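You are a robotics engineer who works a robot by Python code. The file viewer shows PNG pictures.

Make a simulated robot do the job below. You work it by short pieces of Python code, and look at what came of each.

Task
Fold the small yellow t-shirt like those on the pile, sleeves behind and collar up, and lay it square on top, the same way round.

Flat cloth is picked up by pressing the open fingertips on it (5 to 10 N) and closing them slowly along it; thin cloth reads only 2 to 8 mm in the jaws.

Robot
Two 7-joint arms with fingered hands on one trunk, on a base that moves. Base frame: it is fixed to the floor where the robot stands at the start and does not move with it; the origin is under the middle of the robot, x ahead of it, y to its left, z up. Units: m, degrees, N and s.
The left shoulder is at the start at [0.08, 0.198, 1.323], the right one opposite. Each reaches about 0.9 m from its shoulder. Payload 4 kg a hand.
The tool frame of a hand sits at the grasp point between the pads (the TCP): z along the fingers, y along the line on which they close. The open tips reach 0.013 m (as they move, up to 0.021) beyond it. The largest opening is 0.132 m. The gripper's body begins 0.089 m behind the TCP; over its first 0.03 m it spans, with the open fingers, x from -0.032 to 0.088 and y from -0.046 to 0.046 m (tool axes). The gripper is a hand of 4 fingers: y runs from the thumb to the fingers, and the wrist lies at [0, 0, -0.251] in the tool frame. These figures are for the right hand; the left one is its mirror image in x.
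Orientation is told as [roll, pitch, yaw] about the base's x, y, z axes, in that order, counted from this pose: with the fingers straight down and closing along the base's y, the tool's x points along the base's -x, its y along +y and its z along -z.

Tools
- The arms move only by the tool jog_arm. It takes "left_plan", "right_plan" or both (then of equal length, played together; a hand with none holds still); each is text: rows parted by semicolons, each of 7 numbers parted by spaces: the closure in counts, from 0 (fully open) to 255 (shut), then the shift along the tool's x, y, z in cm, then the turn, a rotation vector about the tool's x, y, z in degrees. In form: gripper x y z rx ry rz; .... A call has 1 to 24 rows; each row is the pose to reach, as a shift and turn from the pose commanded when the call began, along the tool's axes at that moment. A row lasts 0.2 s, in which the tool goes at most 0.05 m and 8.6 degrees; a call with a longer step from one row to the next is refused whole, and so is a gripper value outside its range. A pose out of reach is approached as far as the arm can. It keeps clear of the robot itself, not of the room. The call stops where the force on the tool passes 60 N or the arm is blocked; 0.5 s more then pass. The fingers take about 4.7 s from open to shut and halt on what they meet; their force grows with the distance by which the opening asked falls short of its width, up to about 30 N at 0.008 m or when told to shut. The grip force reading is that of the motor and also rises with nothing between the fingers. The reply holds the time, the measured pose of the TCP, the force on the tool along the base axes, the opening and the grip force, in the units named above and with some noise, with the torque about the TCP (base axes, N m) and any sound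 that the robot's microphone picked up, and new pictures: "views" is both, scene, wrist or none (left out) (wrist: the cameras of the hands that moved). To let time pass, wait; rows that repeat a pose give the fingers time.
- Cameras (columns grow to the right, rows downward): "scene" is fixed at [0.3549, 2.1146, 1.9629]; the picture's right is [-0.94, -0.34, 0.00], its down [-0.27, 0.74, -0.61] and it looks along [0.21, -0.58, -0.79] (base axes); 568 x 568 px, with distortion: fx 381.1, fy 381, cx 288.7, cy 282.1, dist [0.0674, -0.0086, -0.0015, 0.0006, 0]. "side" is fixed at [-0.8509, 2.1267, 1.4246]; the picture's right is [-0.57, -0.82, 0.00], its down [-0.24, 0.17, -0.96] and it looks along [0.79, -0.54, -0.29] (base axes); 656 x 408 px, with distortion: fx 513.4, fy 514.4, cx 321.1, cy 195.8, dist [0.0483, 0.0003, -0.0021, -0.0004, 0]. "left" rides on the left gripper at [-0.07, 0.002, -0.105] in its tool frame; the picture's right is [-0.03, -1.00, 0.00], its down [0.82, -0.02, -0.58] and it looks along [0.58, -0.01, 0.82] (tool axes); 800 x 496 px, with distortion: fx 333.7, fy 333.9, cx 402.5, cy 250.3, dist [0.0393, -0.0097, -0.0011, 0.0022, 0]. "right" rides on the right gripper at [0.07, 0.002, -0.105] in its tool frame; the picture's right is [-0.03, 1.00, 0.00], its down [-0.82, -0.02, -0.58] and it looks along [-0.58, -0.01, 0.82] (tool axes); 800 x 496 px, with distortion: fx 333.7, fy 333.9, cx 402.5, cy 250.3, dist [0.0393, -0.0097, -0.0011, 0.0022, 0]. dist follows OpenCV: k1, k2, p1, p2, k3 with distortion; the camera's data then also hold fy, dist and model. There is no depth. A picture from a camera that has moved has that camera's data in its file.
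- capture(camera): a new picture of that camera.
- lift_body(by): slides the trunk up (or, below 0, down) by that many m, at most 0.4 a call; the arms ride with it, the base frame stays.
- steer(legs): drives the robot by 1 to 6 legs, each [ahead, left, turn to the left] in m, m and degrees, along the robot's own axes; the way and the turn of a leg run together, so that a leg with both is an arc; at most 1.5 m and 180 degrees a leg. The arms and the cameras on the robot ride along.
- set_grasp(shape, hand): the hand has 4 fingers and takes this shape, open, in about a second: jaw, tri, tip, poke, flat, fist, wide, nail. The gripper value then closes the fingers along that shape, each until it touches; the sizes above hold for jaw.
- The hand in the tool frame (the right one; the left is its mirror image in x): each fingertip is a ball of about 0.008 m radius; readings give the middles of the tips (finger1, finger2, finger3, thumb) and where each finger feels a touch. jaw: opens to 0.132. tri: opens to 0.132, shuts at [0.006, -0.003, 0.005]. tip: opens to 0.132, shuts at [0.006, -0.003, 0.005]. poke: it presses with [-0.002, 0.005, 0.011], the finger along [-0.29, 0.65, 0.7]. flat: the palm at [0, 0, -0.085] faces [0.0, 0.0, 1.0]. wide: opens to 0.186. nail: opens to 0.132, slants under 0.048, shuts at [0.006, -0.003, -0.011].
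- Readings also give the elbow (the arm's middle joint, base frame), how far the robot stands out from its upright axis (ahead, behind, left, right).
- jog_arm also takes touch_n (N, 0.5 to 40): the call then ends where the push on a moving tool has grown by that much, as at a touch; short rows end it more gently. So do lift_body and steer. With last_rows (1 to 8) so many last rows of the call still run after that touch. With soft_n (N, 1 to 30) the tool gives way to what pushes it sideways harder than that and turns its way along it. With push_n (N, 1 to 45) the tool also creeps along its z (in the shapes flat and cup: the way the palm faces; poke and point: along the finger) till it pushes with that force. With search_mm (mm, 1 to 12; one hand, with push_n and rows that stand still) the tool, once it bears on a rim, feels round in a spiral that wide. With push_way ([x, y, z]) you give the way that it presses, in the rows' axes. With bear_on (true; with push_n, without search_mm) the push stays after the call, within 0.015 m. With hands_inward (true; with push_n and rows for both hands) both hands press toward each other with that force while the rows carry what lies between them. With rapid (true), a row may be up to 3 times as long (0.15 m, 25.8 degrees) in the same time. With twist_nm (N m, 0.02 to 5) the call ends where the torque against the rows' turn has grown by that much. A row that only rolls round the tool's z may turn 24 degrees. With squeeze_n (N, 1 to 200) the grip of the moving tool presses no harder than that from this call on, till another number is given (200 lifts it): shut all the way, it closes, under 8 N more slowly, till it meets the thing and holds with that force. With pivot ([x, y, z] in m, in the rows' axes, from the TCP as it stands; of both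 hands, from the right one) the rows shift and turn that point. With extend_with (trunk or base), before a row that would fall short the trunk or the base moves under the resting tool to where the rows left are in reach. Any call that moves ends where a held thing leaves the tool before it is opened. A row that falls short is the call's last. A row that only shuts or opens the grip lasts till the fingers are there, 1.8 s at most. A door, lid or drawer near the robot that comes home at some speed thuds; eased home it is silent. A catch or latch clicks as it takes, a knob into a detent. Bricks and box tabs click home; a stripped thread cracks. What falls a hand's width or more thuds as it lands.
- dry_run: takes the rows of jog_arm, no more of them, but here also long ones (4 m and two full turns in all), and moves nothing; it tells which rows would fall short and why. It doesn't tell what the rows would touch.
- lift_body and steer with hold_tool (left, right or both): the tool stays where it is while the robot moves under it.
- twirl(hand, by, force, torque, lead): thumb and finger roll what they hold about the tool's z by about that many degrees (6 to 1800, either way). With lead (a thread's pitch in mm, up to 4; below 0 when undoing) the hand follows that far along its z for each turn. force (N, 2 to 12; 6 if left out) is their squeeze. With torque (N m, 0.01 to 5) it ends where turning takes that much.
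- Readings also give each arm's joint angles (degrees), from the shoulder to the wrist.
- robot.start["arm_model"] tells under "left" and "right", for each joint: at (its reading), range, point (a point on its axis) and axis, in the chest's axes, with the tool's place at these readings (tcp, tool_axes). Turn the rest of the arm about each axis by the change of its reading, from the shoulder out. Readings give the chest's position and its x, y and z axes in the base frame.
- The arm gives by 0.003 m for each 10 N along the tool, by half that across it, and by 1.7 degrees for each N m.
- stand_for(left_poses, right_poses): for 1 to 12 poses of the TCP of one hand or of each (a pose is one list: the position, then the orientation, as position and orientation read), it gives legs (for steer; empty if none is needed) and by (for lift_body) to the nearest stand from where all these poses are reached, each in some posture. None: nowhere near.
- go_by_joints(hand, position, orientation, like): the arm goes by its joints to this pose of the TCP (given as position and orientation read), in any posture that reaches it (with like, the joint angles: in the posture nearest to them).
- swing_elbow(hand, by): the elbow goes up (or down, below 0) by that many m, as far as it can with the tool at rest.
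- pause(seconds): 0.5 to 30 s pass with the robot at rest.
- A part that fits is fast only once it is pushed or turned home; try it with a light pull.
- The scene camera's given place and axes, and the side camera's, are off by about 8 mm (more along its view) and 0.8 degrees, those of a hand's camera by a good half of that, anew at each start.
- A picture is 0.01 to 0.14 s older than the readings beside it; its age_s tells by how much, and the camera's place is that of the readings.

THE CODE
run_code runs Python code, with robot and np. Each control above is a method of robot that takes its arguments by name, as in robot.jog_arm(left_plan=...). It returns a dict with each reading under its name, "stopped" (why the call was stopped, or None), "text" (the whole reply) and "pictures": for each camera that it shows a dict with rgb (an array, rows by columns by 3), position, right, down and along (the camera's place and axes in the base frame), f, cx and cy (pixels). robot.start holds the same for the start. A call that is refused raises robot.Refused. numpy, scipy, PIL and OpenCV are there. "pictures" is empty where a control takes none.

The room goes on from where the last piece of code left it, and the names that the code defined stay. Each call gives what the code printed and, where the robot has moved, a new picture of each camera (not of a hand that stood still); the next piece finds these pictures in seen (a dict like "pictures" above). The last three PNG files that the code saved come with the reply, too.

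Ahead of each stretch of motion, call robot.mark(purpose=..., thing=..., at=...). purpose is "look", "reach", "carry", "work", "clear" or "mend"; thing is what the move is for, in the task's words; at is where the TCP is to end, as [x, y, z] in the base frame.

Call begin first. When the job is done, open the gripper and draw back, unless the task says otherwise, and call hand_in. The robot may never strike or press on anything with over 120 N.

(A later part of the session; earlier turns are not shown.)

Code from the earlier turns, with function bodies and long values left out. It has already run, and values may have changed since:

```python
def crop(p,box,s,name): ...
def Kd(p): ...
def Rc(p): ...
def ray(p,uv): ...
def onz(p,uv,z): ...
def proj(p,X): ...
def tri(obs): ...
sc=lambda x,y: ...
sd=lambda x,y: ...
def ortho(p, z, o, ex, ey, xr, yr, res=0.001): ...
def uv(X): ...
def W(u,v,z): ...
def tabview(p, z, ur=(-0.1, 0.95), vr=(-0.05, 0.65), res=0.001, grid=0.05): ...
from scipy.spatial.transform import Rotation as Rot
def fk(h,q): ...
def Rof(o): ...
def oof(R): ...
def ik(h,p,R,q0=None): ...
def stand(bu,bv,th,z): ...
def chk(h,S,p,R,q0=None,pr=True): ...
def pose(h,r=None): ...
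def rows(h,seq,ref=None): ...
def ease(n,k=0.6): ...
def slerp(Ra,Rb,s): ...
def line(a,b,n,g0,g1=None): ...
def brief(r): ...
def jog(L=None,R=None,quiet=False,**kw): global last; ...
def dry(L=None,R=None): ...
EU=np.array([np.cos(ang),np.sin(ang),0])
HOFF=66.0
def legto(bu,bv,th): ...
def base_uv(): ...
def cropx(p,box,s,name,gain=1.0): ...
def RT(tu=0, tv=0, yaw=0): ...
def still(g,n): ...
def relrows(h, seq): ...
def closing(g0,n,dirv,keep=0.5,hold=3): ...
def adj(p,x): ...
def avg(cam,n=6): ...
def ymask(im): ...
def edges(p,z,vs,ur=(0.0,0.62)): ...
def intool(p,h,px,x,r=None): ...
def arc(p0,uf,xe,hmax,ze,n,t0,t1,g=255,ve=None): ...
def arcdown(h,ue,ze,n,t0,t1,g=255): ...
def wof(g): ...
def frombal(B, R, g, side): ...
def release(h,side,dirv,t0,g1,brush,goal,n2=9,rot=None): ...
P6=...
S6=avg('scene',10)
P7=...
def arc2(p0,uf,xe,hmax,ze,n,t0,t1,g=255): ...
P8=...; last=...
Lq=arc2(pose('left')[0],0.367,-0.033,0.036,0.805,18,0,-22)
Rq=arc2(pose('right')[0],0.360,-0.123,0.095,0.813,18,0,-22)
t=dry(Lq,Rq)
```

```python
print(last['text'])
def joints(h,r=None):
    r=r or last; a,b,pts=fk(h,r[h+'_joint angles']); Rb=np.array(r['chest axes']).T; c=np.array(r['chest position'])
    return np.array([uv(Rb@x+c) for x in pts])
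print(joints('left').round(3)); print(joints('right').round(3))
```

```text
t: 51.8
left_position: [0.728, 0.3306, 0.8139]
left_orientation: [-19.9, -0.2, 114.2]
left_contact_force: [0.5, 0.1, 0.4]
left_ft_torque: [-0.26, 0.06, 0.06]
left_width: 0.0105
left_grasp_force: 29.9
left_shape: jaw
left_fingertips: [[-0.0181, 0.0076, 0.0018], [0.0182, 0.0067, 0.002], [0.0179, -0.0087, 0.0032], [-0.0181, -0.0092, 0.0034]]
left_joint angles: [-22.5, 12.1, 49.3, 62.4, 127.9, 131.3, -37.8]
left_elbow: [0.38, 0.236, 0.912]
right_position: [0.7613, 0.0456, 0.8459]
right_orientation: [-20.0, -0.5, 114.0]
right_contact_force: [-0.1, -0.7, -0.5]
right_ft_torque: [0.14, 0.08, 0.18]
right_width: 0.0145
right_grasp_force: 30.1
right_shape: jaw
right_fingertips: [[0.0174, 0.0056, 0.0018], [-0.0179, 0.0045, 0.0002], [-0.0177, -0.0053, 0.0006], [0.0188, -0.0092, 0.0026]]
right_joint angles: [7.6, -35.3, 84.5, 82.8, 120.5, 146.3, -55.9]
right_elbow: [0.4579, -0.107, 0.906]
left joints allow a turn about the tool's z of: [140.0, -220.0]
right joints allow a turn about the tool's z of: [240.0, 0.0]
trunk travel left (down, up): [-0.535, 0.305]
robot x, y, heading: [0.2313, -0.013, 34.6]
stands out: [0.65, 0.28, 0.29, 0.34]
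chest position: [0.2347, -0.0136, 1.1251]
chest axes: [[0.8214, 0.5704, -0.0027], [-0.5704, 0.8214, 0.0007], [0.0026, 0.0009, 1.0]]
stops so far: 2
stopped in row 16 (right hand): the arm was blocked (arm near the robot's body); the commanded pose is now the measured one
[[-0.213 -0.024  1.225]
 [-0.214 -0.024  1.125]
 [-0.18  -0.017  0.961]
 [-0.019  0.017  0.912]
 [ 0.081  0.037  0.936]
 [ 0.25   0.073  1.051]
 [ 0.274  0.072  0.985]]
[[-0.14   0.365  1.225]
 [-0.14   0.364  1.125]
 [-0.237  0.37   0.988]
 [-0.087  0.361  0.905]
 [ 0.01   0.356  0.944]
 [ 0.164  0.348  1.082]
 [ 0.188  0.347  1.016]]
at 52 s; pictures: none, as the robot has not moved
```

```python
last=robot.lift_body(by=0.12,hold_tool='both'); brief(last); print([l for l in last['text'].split('\n') if 'reach' in l or 'elbow' in l or 'stop' in l])
Lq=line(pose('left'),(W(0.338,0.0715,0.804),RT(-20)),4,255)
Rq=line(pose('right'),(W(0.248,0.345,0.813),RT(-20)),4,255)
print(dry(Lq+[(176,W(0.28,0.0715,0.82),RT(0))],Rq+[(176,W(0.185,0.345,0.83),RT(0))]))
```

```text
t 54.5 stopped None base [0.2313, -0.013, 34.6] chest [0.2341, -0.0139, 1.1493] out [0.65, 0.28, 0.29, 0.34]
  left uv [0.3356 0.0707 0.8124] o [-19.9, -0.1, 114.1] F [-0.2, 0.2, 0.5] w 0.0105 g 30.2 q [-22.4, 9.4, 50.3, 60.0, 132.3, 124.5, -33.3]
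  right uv [0.25  0.345 0.845] o [-20.0, -0.5, 114.0] F [0.0, -1.0, 0.4] w 0.0145 g 29.8 q [7.6, -36.4, 80.9, 84.2, 125.9, 139.3, -50.5]
['left_elbow: [0.371, 0.234, 0.93]', 'right_elbow: [0.449, -0.111, 0.92]', 'right hand out of reach, approached as far as the arm can: row 1', 'stops so far: 2']
right hand would fall short: row 5 (row 5: the arm would meet the robot's body; short by 0.033 m and 10.0 degrees; the last pose is in reach with the trunk moved by 0.05 m; with extend_with the robot looks for a place from which the rows are in reach)
left fingertips at the last pose, as now bent (base frame): [[0.666, 0.321, 0.818], [0.68, 0.288, 0.818], [0.694, 0.295, 0.817], [0.68, 0.328, 0.817]]
right fingertips at the last pose, as now bent (base frame): [[0.705, 0.001, 0.829], [0.692, 0.034, 0.83], [0.7, 0.038, 0.829], [0.719, 0.006, 0.828]]
at 54 s; pictures: scene, side
```

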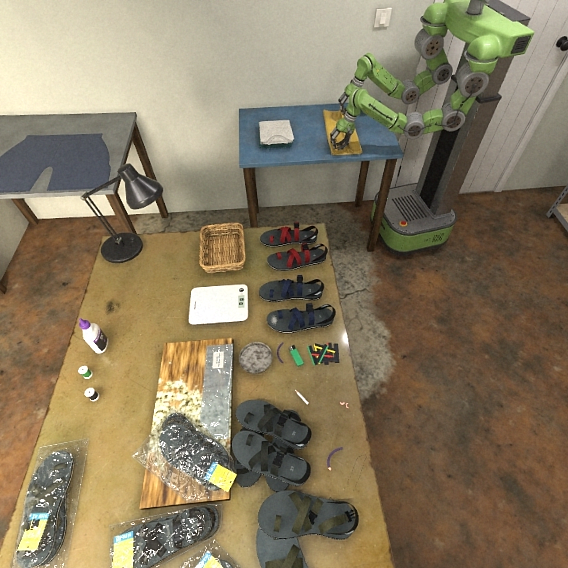

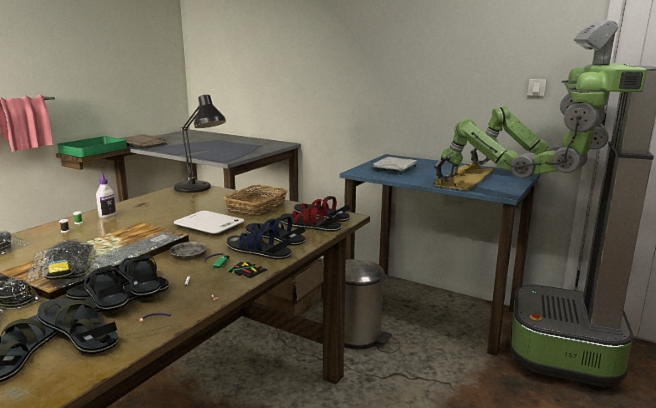

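```python
t=dry(Lq,Rq); print(t.split('\n')[0])
r=jog(Lq,Rq,views='both'); P9=r['pictures']
tabview(P9['left'],0.787,(0.1,0.55),(0,0.45),0.0006,0.02).save('a.png'); tabview(P9['right'],0.787,(0.1,0.55),(0,0.45),0.0006,0.02).save('b.png')
def release2(h,side,dirv,t0,t1,g1,brush,rise,rot=None):
    rot=rot or (lambda t:RT(t))
    p,Rr=pose(h); B0=p+Rr@np.array([0,side*0.009,0.003]); out=[]
    gs=[max(g,g1) for g in [238,227,216,205,194,185,176,176,176,176,176]]
    ge=[max(g,g1) for g in [255,246,234,222,210,198,187,178,176,176,176]]
    fw=np.array([0,0,0.02,0.08,0.18,0.32,0.48,0.66,0.82,0.94,1.0])*brush
    up=np.array([0,0,0.02,0.05,0.08,0.12,0.16,0.25,0.42,0.68,1.0])*rise
    ts=t1+np.array([1,0.9,0.7,0.5,0.3,0.15,0.05,0,0,0,0])*(t0-t1)
    for g,e,f,z,t in zip(gs,ge,fw,up,ts):
        R=rot(t); out.append((g,frombal(B0+dirv*f+[0,0,z],R,e,side),R))
    return out
for t1 in (-8,-12,-16):
    Lq=release2('left',-1,-EU,-20,0,176,0.05,0.016); Rq=release2('right',-1,-EU,-20,t1,185,0.03,0.022)
    print(t1,uv(Rq[-1][1]),dry(Lq,Rq).split('\n')[0])
```

```text
every row is in reach
t 56.5 stopped None base [0.2313, -0.013, 34.6] chest [0.2341, -0.0139, 1.1493] out [0.65, 0.28, 0.29, 0.34]
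  left uv [0.3402 0.0722 0.8041] o [-19.9, -0.1, 114.2] F [-0.4, -0.3, 0.3] w 0.0105 g 29.9 q [-22.5, 10.5, 48.5, 59.4, 133.5, 122.5, -31.9]
  right uv [0.2497 0.3452 0.8128] o [-19.9, 0.0, 114.0] F [-0.5, -0.4, 0.6] w 0.0145 g 29.8 q [7.2, -35.5, 73.9, 86.9, 129.5, 133.3, -46.2]
-8 [0.2027 0.3452 0.8354] right hand would fall short: row 9, 10, 11 (row 9: the arm would meet the robot's body; short by 0.005 m and 0.0 degrees; the last pose is in reach with the trunk moved by 0.05 m; with extend_with the robot looks for a place from which the rows are in reach)
-12 [0.2028 0.3452 0.8335] right hand would fall short: row 11 (row 11: the arm would meet the robot's body; short by 0.006 m and 0.0 degrees; the last pose is in reach with the trunk moved by 0.05 m; with extend_with the robot looks for a place from which the rows are in reach)
-16 [0.203  0.3452 0.8317] every row is in reach
at 57 s; pictures: scene, right, left, side, a.png, b.png
```

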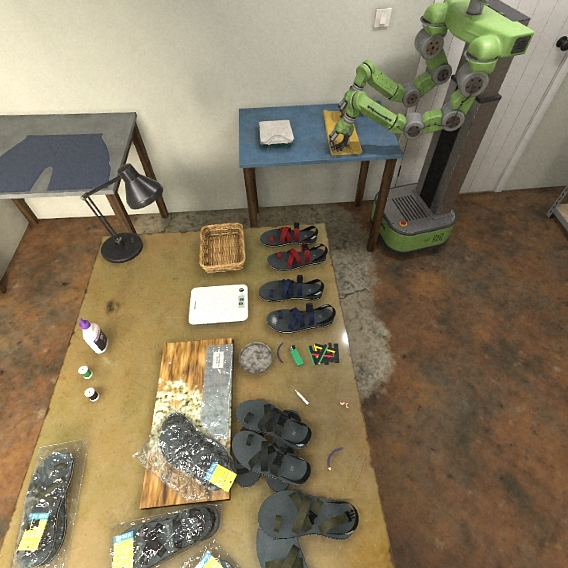

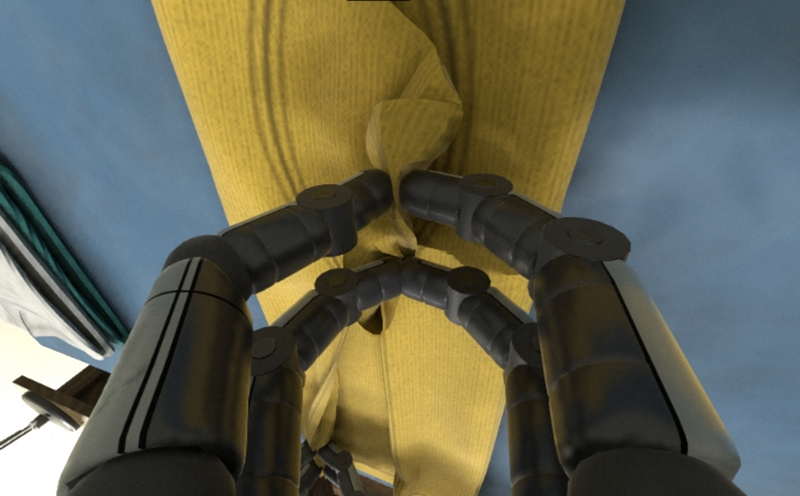

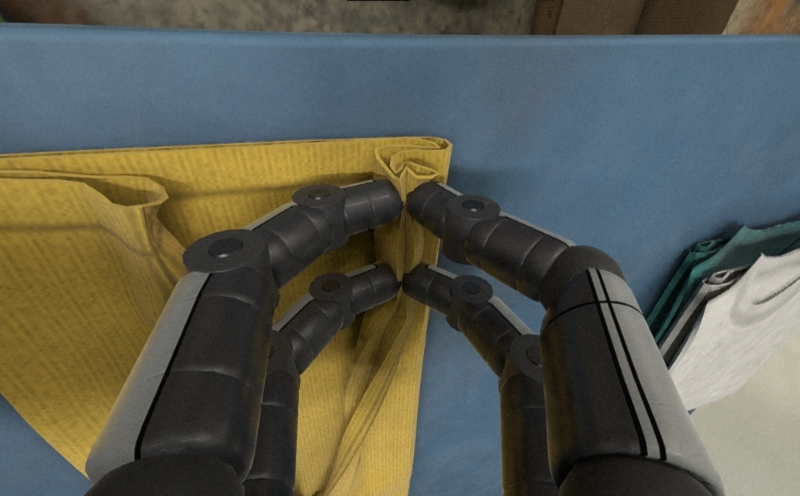

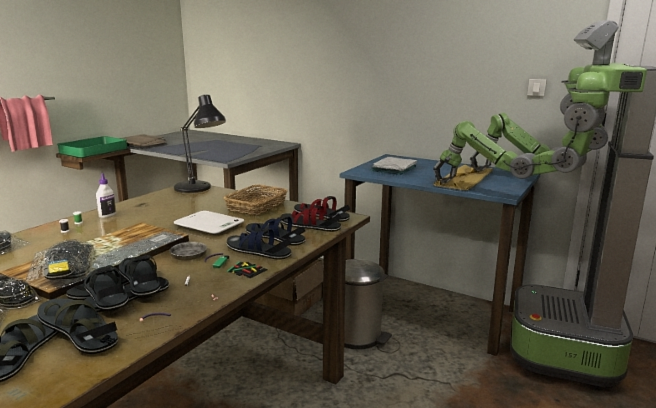

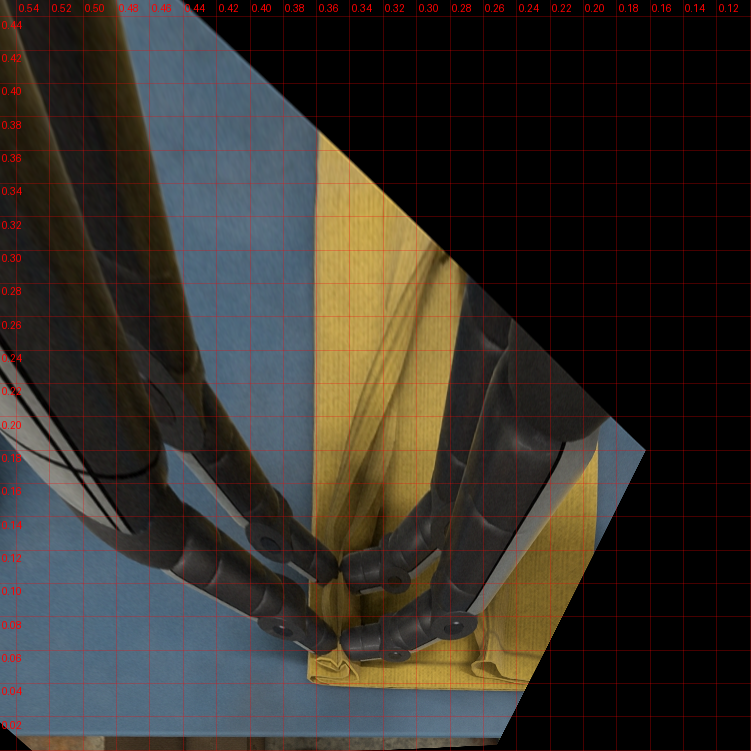

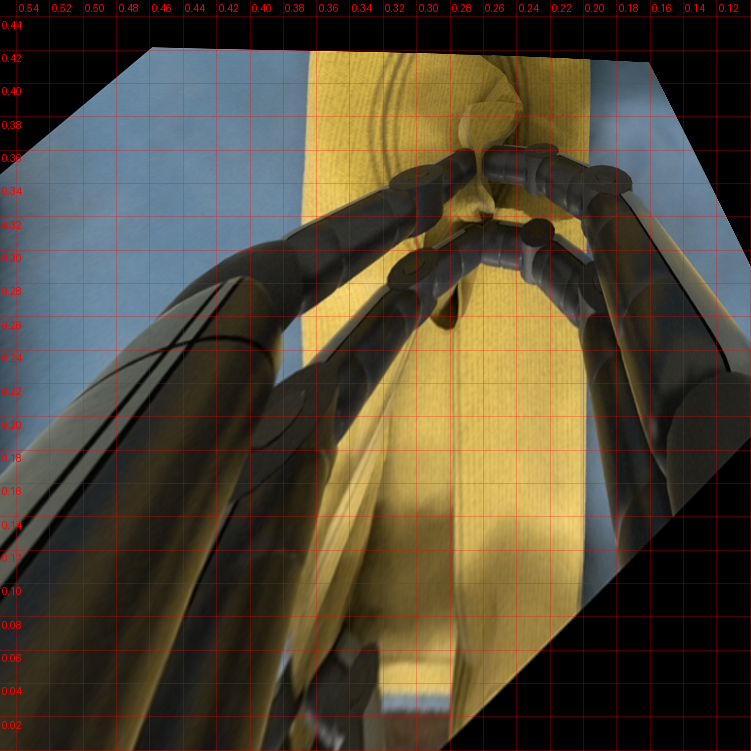

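```python
Lq=release2('left',-1,-EU,-20,0,176,0.05,0.016); Rq=release2('right',-1,-EU,-20,-17,185,0.028,0.018)
t=dry(Lq,Rq); print(t.split('\n')[0])
if t.startswith('every'):
    robot.mark(purpose='clear',thing='small yellow t-shirt (let go of the second side)',at=W(0.205,0.345,0.99).tolist())
    r=jog(Lq,Rq)
    last=robot.lift_body(by=0.16); brief(last)
    PA={c:robot.capture(camera=c)['pictures'][c] for c in ('left','right')}
    tabview(PA['left'],0.787,(0.1,0.8),(0,0.6),0.001).save('a.png'); tabview(PA['right'],0.787,(0.1,0.8),(0,0.6),0.001).save('b.png')
    crop(avg('side'),(380,125,550,215),6,'c.png')
```

```text
every row is in reach
t 60.8 stopped stopped in row 11 (right hand): the arm was blocked (upper arm on the robot's body); the commanded pose is now the measured one base [0.2313, -0.013, 34.6] chest [0.2362, -0.0127, 1.1507] out [0.63, 0.28, 0.28, 0.33]
  left uv [0.2891 0.0719 0.8109] o [0.1, 0.1, 113.7] F [0.1, 0.2, 0.3] w 0.0401 g 0.1 q [-21.6, 15.0, 59.6, 38.3, 119.7, 148.2, -49.8]
  right uv [0.2139 0.3464 0.8116] o [-16.9, 0.3, 114.0] F [-0.9, -1.3, 0.2] w 0.0355 g 0.1 q [6.9, -38.8, 71.1, 95.1, 122.4, 142.7, -52.9]
t 63.3 stopped None base [0.2313, -0.013, 34.6] chest [0.2345, -0.0137, 1.3084] out [0.63, 0.28, 0.28, 0.33]
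  left uv [0.2878 0.0722 0.9738] o [-0.2, 0.1, 113.7] F [0.4, 0.2, 0.5] w 0.0401 g 0.0 q [-21.6, 14.8, 61.2, 37.0, 119.9, 148.0, -49.6]
  right uv [0.2126 0.3466 0.9739] o [-17.1, 0.3, 113.9] F [0.8, -0.6, 0.6] w 0.0355 g 0.1 q [6.9, -39.4, 72.4, 94.6, 122.2, 143.0, -53.1]
at 63 s; hardest press of base, trunk or arm so far: 74 N; pictures: scene, right, left, side, a.png, b.png, c.png
```

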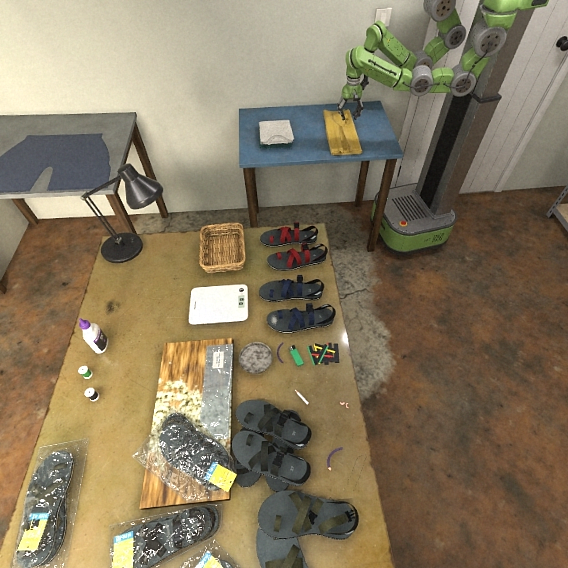

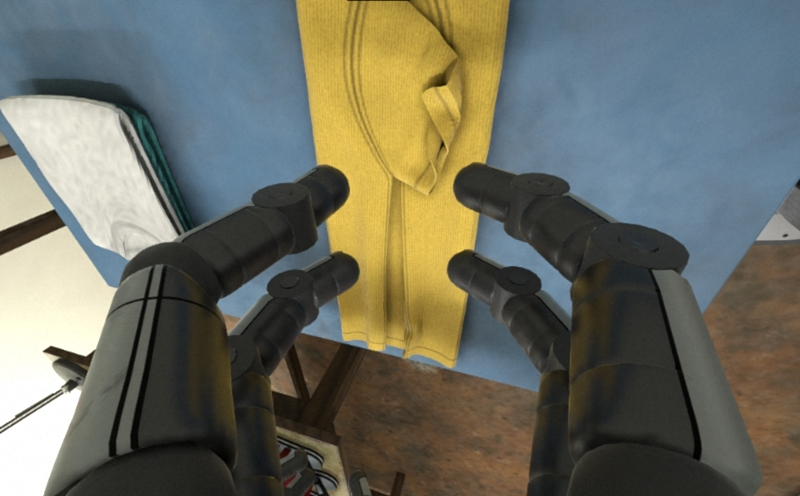

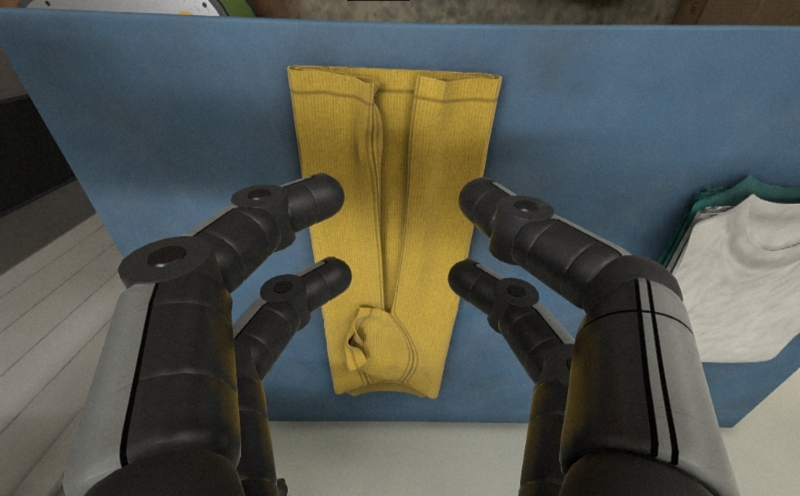

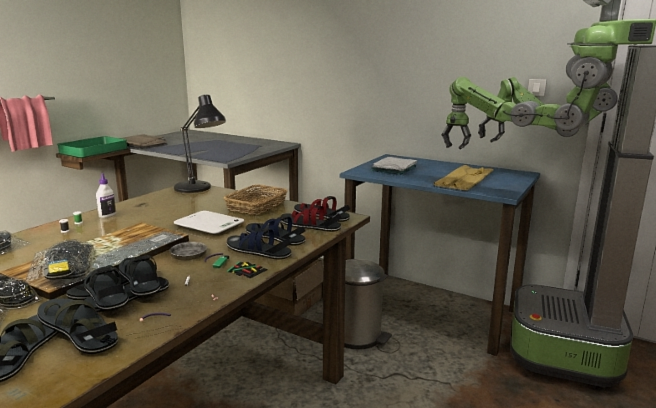

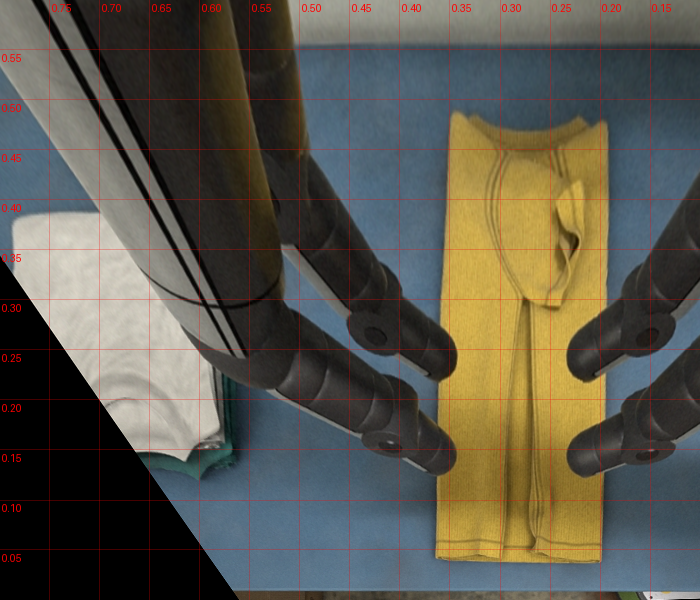

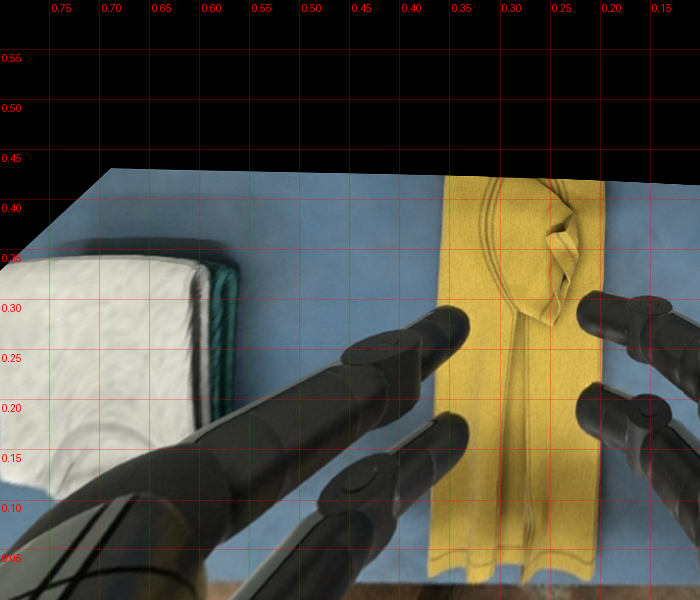

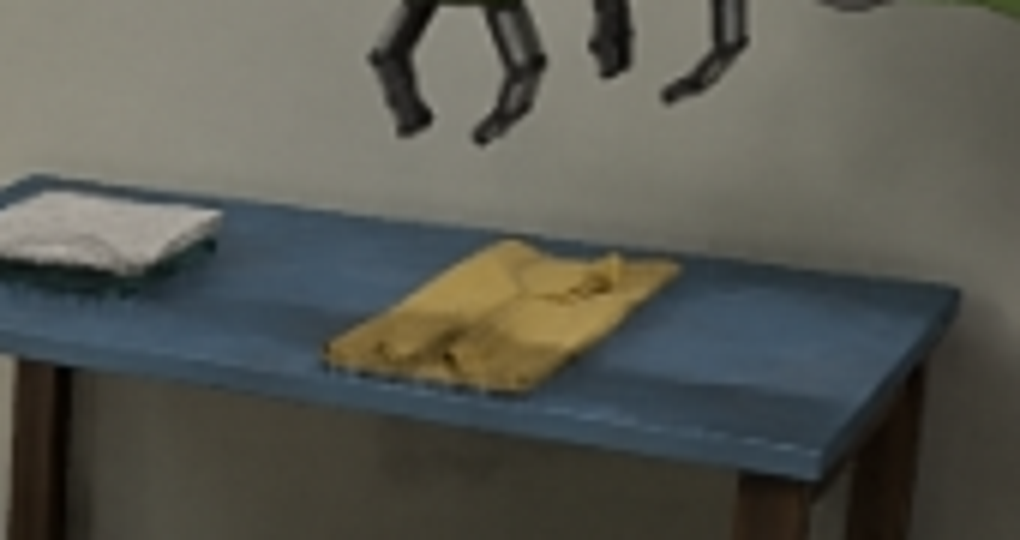

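```python
def standnow():
    return np.array(last['chest position']),np.array(last['chest axes']).T
def inrobot(a,l,z):
    x,y,hd=last['robot x, y, heading']; return np.array([x,y,z])+Rot.from_euler('z',hd,degrees=True).apply([a,l,0])
def bez(a,m,b,n,g0,g1):
    return [(g0+(g1-g0)*(i+1)/n,(1-s)**2*a[0]+2*s*(1-s)*m+s*s*b[0],slerp(a[1],b[1],s)) for i,s in enumerate(ease(n))]
hd=last['robot x, y, heading'][2]
Rq=bez(pose('right'),inrobot(0.45,-0.10,0.95),(inrobot(0.35,-0.03,0.93),Rof([0,0,hd+85])),11,185,176)
Lq=bez(pose('left'),inrobot(0.48,0.13,0.95),(inrobot(0.36,0.15,0.93),Rof([0,0,hd+85])),11,176,176)
for h,sq in (('right',Rq),('left',Lq)):
    q=last[h+'_joint angles']
    for g,p,R in sq[::2]: q=chk(h,standnow(),p,R,q)
print(dry(Lq,Rq).split('\n')[0])
def gap(bu,bv,th,pts):
    f=np.array([np.sin(np.radians(th)),np.cos(np.radians(th))]); l=np.array([f[1],-f[0]])
    d=np.array(pts)-[bu,bv]; a=np.abs(d@f);b=np.abs(d@l)
    rr=np.hypot(np.maximum(a-0.116,0),np.maximum(b-0.116,0))-0.11; bx=np.hypot(np.maximum(a-0.226,0),np.maximum(b-0.226,0))
    return round(rr.min(),3),round(bx.min(),3)
LEG=[(0.006,0.038),(0.05,0.038),(0.006,0.083),(0.05,0.083)]; PED=[(0.471,-0.218),(0.471,-0.168),(0.471,-0.118)]
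def arcpath(A,B,n=10):
    dth=np.radians(B[2]-A[2]); d=np.array(B[:2])-np.array(A[:2]); out=[]
    for s in np.linspace(0,1,n+1):
        a=dth*(s-1)/2; k=np.sin(dth*s/2)/np.sin(dth/2) if abs(dth)>1e-6 else s
        c,sn=np.cos(a),np.sin(a); p=np.array(A[:2])+k*np.array([c*d[0]+sn*d[1],-sn*d[0]+c*d[1]])
        out.append((p[0],p[1],A[2]+(B[2]-A[2])*s))
    return out
A=(*base_uv()[0],base_uv()[1])
for s in arcpath(A,(-0.27,-0.12,62))+arcpath((-0.27,-0.12,62),(0.15,-0.36,8)): print(np.round(s,3),gap(*s,LEG),gap(*s,PED))
```

```text
right [0.211 0.333 0.972] err 0.00 [  4. -39.  73.  93. 121. 144. -52.] j3 [-0.24  0.38  1.18] elb [-0.12  0.36  1.06]
right [0.204 0.288 0.964] err 0.00 [ -4. -37.  74.  89. 117. 147. -48.] j3 [-0.24  0.39  1.18] elb [-0.11  0.36  1.06]
right [0.185 0.235 0.954] err 0.00 [-14. -36.  75.  84. 112. 152. -43.] j3 [-0.23  0.41  1.17] elb [-0.11  0.35  1.07]
right [0.153 0.191 0.943] err 0.00 [-22. -36.  77.  80. 109. 156. -40.] j3 [-0.22  0.42  1.17] elb [-0.11  0.34  1.07]
right [0.117 0.162 0.935] err 0.00 [-28. -37.  78.  78. 108. 160. -37.] j3 [-0.22  0.43  1.17] elb [-0.11  0.34  1.07]
right [0.092 0.148 0.93 ] err 0.00 [-32. -39.  79.  78. 107. 162. -35.] j3 [-0.22  0.44  1.18] elb [-0.12  0.34  1.07]
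left [0.278 0.062 0.971] err 0.00 [-21.  11.  64.  38. 119. 149. -51.] j3 [-0.18 -0.02  1.14] elb [-0.01  0.01  1.14]
left [0.245 0.032 0.964] err 0.00 [-18.  -1.  73.  42. 117. 151. -55.] j3 [-0.22 -0.02  1.14] elb [-0.05 -0.    1.12]
left [0.198 0.001 0.954] err 0.00 [-14. -16.  82.  50. 116. 153. -59.] j3 [-0.26 -0.03  1.15] elb [-0.09 -0.02  1.11]
left [ 0.144 -0.021  0.943] err 0.00 [-11. -33.  87.  61. 115. 154. -61.] j3 [-0.3  -0.02  1.17] elb [-0.15 -0.02  1.1 ]
left [ 0.098 -0.03   0.935] err 0.00 [-10. -45.  87.  73. 115. 154. -61.] j3 [-0.33 -0.02  1.19] elb [-0.19 -0.02  1.09]
left [ 0.069 -0.031  0.93 ] err 0.00 [ -9. -52.  86.  81. 116. 153. -60.] j3 [-0.35 -0.02  1.21] elb [-0.22 -0.02  1.09]
every row is in reach
[ -0.257   0.183 100.6  ] (np.float64(0.051), np.float64(0.051)) (np.float64(0.547), np.float64(0.545))
[-0.268  0.154 96.74 ] (np.float64(0.054), np.float64(0.054)) (np.float64(0.543), np.float64(0.54))
[-0.276  0.124 92.88 ] (np.float64(0.058), np.float64(0.058)) (np.float64(0.539), np.float64(0.533))
[-0.283  0.094 89.02 ] (np.float64(0.062), np.float64(0.062)) (np.float64(0.533), np.float64(0.524))
[-0.287  0.063 85.16 ] (np.float64(0.064), np.float64(0.064)) (np.float64(0.527), np.float64(0.515))
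[-0.289  0.033 81.3  ] (np.float64(0.067), np.float64(0.067)) (np.float64(0.521), np.float64(0.503))
[-0.29   0.002 77.44 ] (np.float64(0.071), np.float64(0.071)) (np.float64(0.513), np.float64(0.491))
[-0.288 -0.029 73.58 ] (np.float64(0.075), np.float64(0.075)) (np.float64(0.505), np.float64(0.478))
[-0.284 -0.06  69.72 ] (np.float64(0.08), np.float64(0.08)) (np.float64(0.496), np.float64(0.465))
[-0.278 -0.09  65.86 ] (np.float64(0.086), np.float64(0.086)) (np.float64(0.486), np.float64(0.451))
[-0.27 -0.12 62.  ] (np.float64(0.092), np.float64(0.092)) (np.float64(0.474), np.float64(0.435))
[-0.27 -0.12 62.  ] (np.float64(0.092), np.float64(0.092)) (np.float64(0.474), np.float64(0.435))
[-0.241 -0.161 56.6  ] (np.float64(0.089), np.float64(0.089)) (np.float64(0.441), np.float64(0.399))
[-0.207 -0.198 51.2  ] (np.float64(0.088), np.float64(0.088)) (np.float64(0.405), np.float64(0.361))
[-0.171 -0.233 45.8  ] (np.float64(0.089), np.float64(0.089)) (np.float64(0.368), np.float64(0.323))
[-0.131 -0.263 40.4  ] (np.float64(0.092), np.float64(0.092)) (np.float64(0.33), np.float64(0.284))
[-0.089 -0.29  35.   ] (np.float64(0.097), np.float64(0.097)) (np.float64(0.291), np.float64(0.246))
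[-0.044 -0.313 29.6  ] (np.float64(0.105), np.float64(0.104)) (np.float64(0.251), np.float64(0.207))
[ 0.003 -0.332 24.2  ] (np.float64(0.115), np.float64(0.113)) (np.float64(0.21), np.float64(0.17))
[ 0.051 -0.346 18.8  ] (np.float64(0.128), np.float64(0.123)) (np.float64(0.169), np.float64(0.134))
[ 0.1   -0.355 13.4  ] (np.float64(0.144), np.float64(0.135)) (np.float64(0.127), np.float64(0.101))
[ 0.15 -0.36  8.  ] (np.float64(0.157), np.float64(0.148)) (np.float64(0.085), np.float64(0.066))
at 63 s; hardest press of base, trunk or arm so far: 74 N; pictures: scene, side
```

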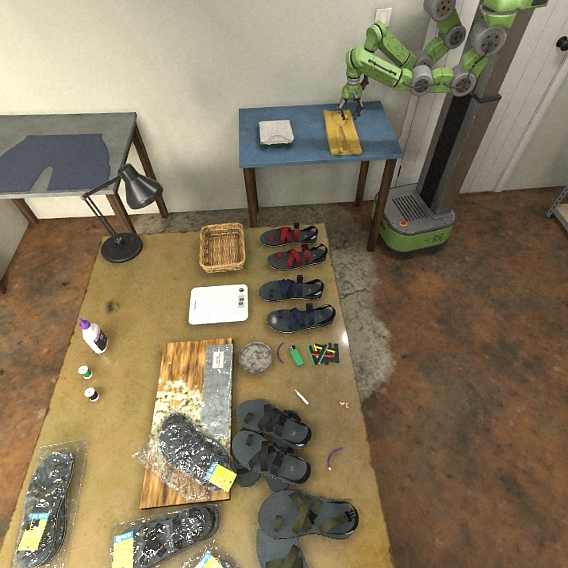

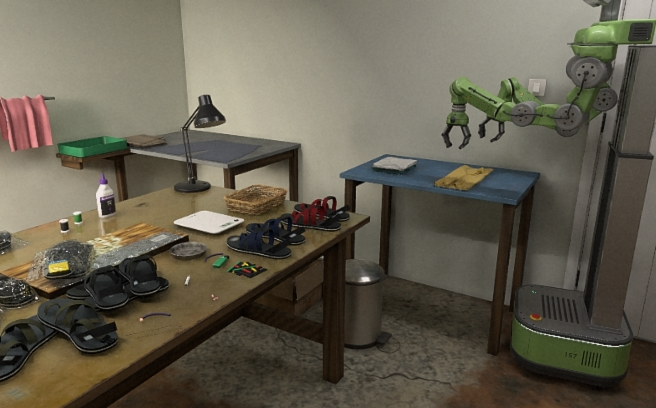

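```python
Rq=bez(pose('right'),inrobot(0.46,-0.10,0.95),(inrobot(0.37,-0.04,0.93),Rof([0,0,hd+85])),11,185,176)
Lq=bez(pose('left'),inrobot(0.48,0.11,0.95),(inrobot(0.38,0.135,0.93),Rof([0,0,hd+85])),11,176,176)
t=dry(Lq,Rq); print(t.split('\n')[0])
def legs_through(ws):
    x,y,h0=last['robot x, y, heading']; cur=np.array([x,y,0]); out=[]
    for bu,bv,th in ws:
        tgt=W(bu,bv,0); h1=th-HOFF; dth=np.radians(h1-h0); d=Rot.from_euler('z',-(np.radians(h0)+dth/2)).apply(tgt-cur); s=np.sinc(dth/2/np.pi)
        out.append([float(d[0]/s),float(d[1]/s),float(np.degrees(dth))]); cur=tgt; h0=h1
    return out
if t.startswith('every'):
    robot.mark(purpose='reach',thing='small yellow t-shirt (hem, from the table front)',at=W(0.23,0.06,0.93).tolist())
    r=jog(Lq,Rq)
    if not r['stopped']:
        lg=legs_through([(-0.30,-0.13,62),(0.12,-0.39,8)]); print(lg)
        last=robot.steer(legs=lg); brief(last); print(base_uv())
        PB={c:robot.capture(camera=c)['pictures'][c] for c in ('left','right')}
        tabview(PB['right'],0.03,(-0.1,0.9),(-0.6,0.2),0.001).save('a.png'); tabview(PB['left'],0.0,(-0.1,0.9),(-0.6,0.2),0.001).save('b.png')
```

```text
every row is in reach
t 66.2 stopped None base [0.2313, -0.013, 34.6] chest [0.233, -0.0136, 1.314] out [0.45, 0.28, 0.28, 0.32]
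  left uv [ 0.0909 -0.0201  0.9297] o [0.2, 0.3, 119.6] F [0.0, 0.4, -0.2] w 0.0401 g 0.0 q [-11.4, -47.0, 86.7, 73.8, 118.4, 150.1, -55.6]
  right uv [0.1141 0.1538 0.9294] o [0.0, 0.2, 119.5] F [-1.7, 1.2, 0.3] w 0.0389 g 0.2 q [-28.8, -34.5, 75.8, 76.0, 108.0, 161.2, -37.6]
[[-0.09114819082428284, 0.3088895861615371, -38.6], [0.028983430160991176, 0.5119108134803219, -54.0]]
t 71.4 stopped None base [0.3416, 0.6615, -57.9] chest [0.3404, 0.6577, 1.314] out [0.45, 0.28, 0.28, 0.32]
  left uv [ 0.304  -0.0292  0.9301] o [-0.1, 0.0, 27.0] F [0.5, -0.2, -0.3] w 0.0401 g 0.1 q [-11.6, -47.0, 86.4, 74.3, 118.4, 149.8, -55.3]
  right uv [ 0.1298 -0.0142  0.9301] o [-0.1, 0.1, 26.9] F [1.6, 0.4, -0.2] w 0.0389 g 0.1 q [-28.9, -34.6, 76.0, 76.0, 108.0, 161.3, -37.7]
(array([ 0.1177, -0.3882]), 8.100000000000001)
at 71 s; hardest press of base, trunk or arm so far: 74 N; pictures: scene, right, left, side, a.png, b.png
```

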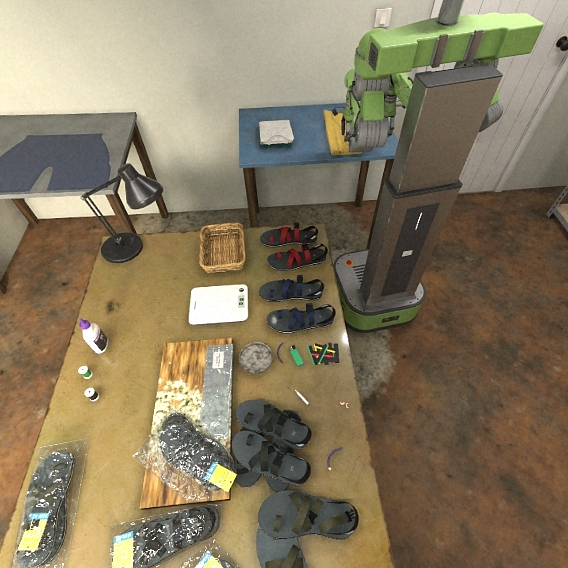

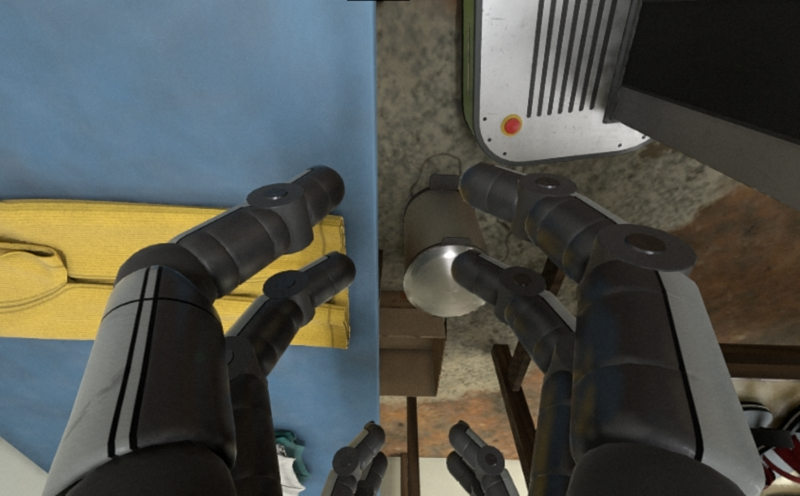

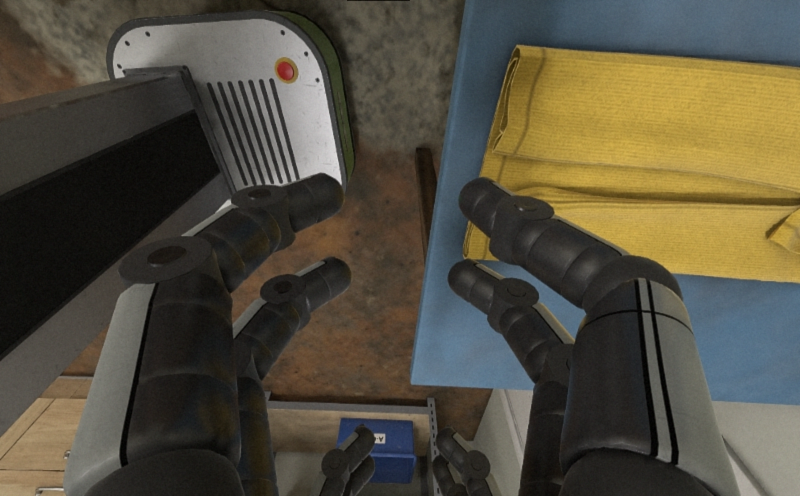

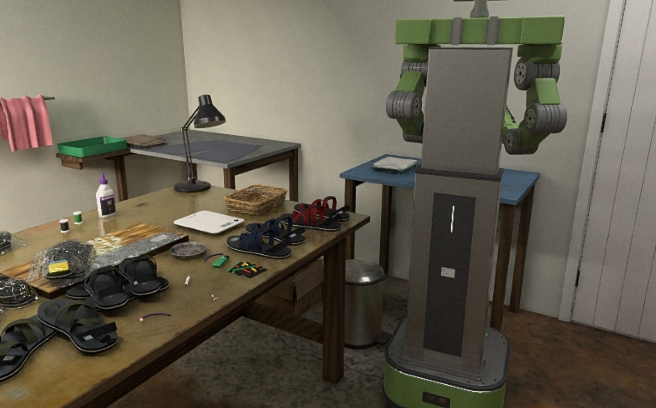

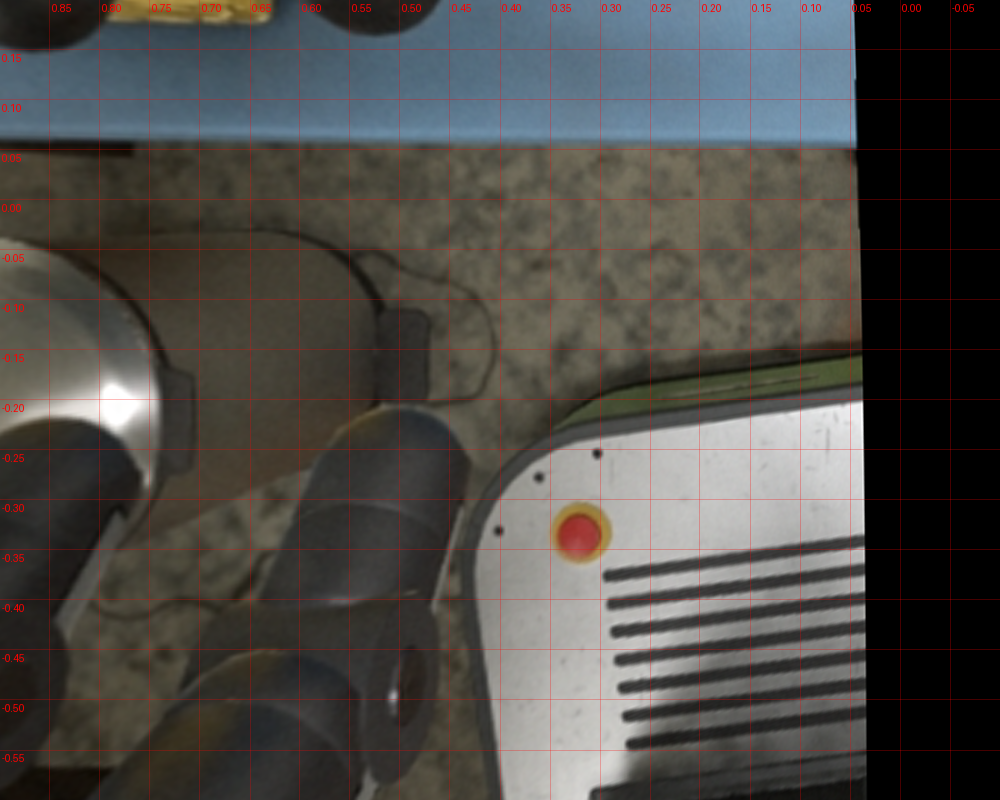

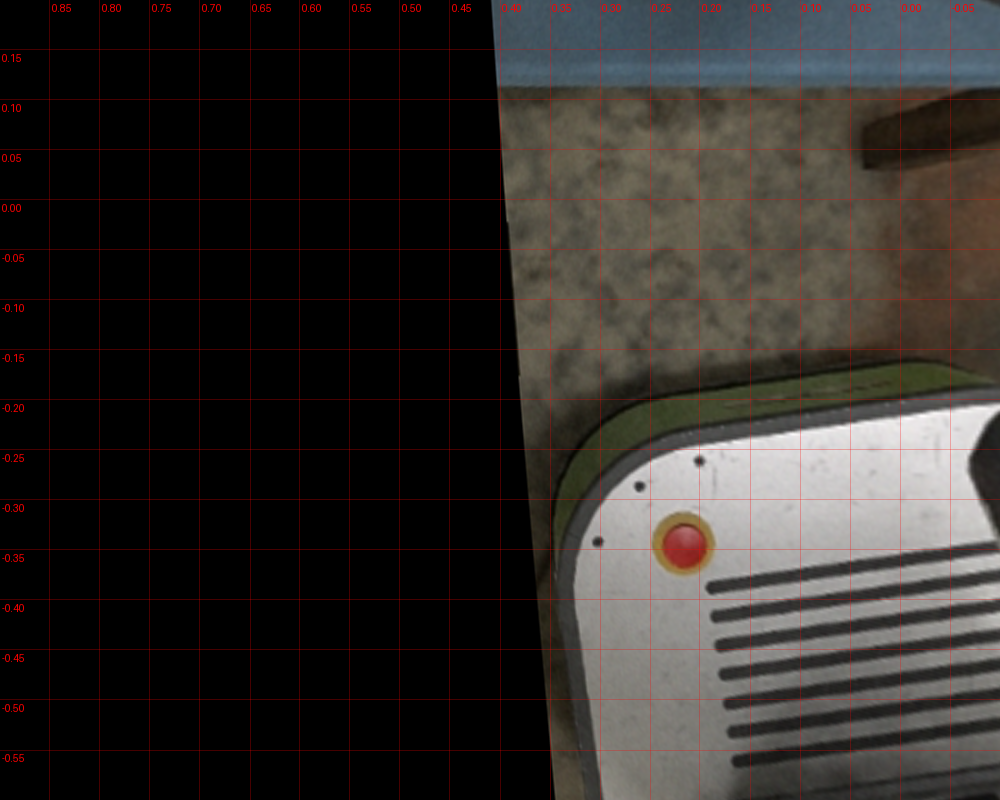

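```python
PED=[(0.468,-0.205),(0.468,-0.16),(0.468,-0.11)]
print(gap(0.178,-0.252,5,LEG),gap(0.178,-0.252,5,PED))
last=robot.steer(legs=legs_through([(0.178,-0.252,5)])); brief(last); print(base_uv())
PC={c:robot.capture(camera=c)['pictures'][c] for c in ('left','right')}
tabview(PC['left'],0.785,(0.1,0.5),(0,0.55),0.0006,0.02).save('a.png'); tabview(PC['right'],0.785,(0.1,0.8),(0,0.55),0.0007,0.02).save('b.png')
```

```text
(np.float64(0.056), np.float64(0.048)) (np.float64(0.055), np.float64(0.051))
t 73.4 stopped None base [0.4512, 0.5595, -60.9] chest [0.4534, 0.5576, 1.314] out [0.45, 0.28, 0.29, 0.32]
  left uv [0.3467 0.1169 0.9295] o [0.0, 0.1, 24.0] F [0.8, -0.3, 0.0] w 0.0403 g 0.0 q [-11.6, -47.1, 86.4, 74.4, 118.4, 149.9, -55.3]
  right uv [0.1718 0.1228 0.9296] o [0.0, 0.2, 23.9] F [-0.8, -0.6, 1.7] w 0.0391 g 0.0 q [-28.9, -34.7, 76.0, 76.0, 108.0, 161.3, -37.7]
(array([ 0.1763, -0.2504]), 5.100000000000001)
at 73 s; hardest press of base, trunk or arm so far: 74 N; pictures: scene, right, left, side, a.png, b.png
```

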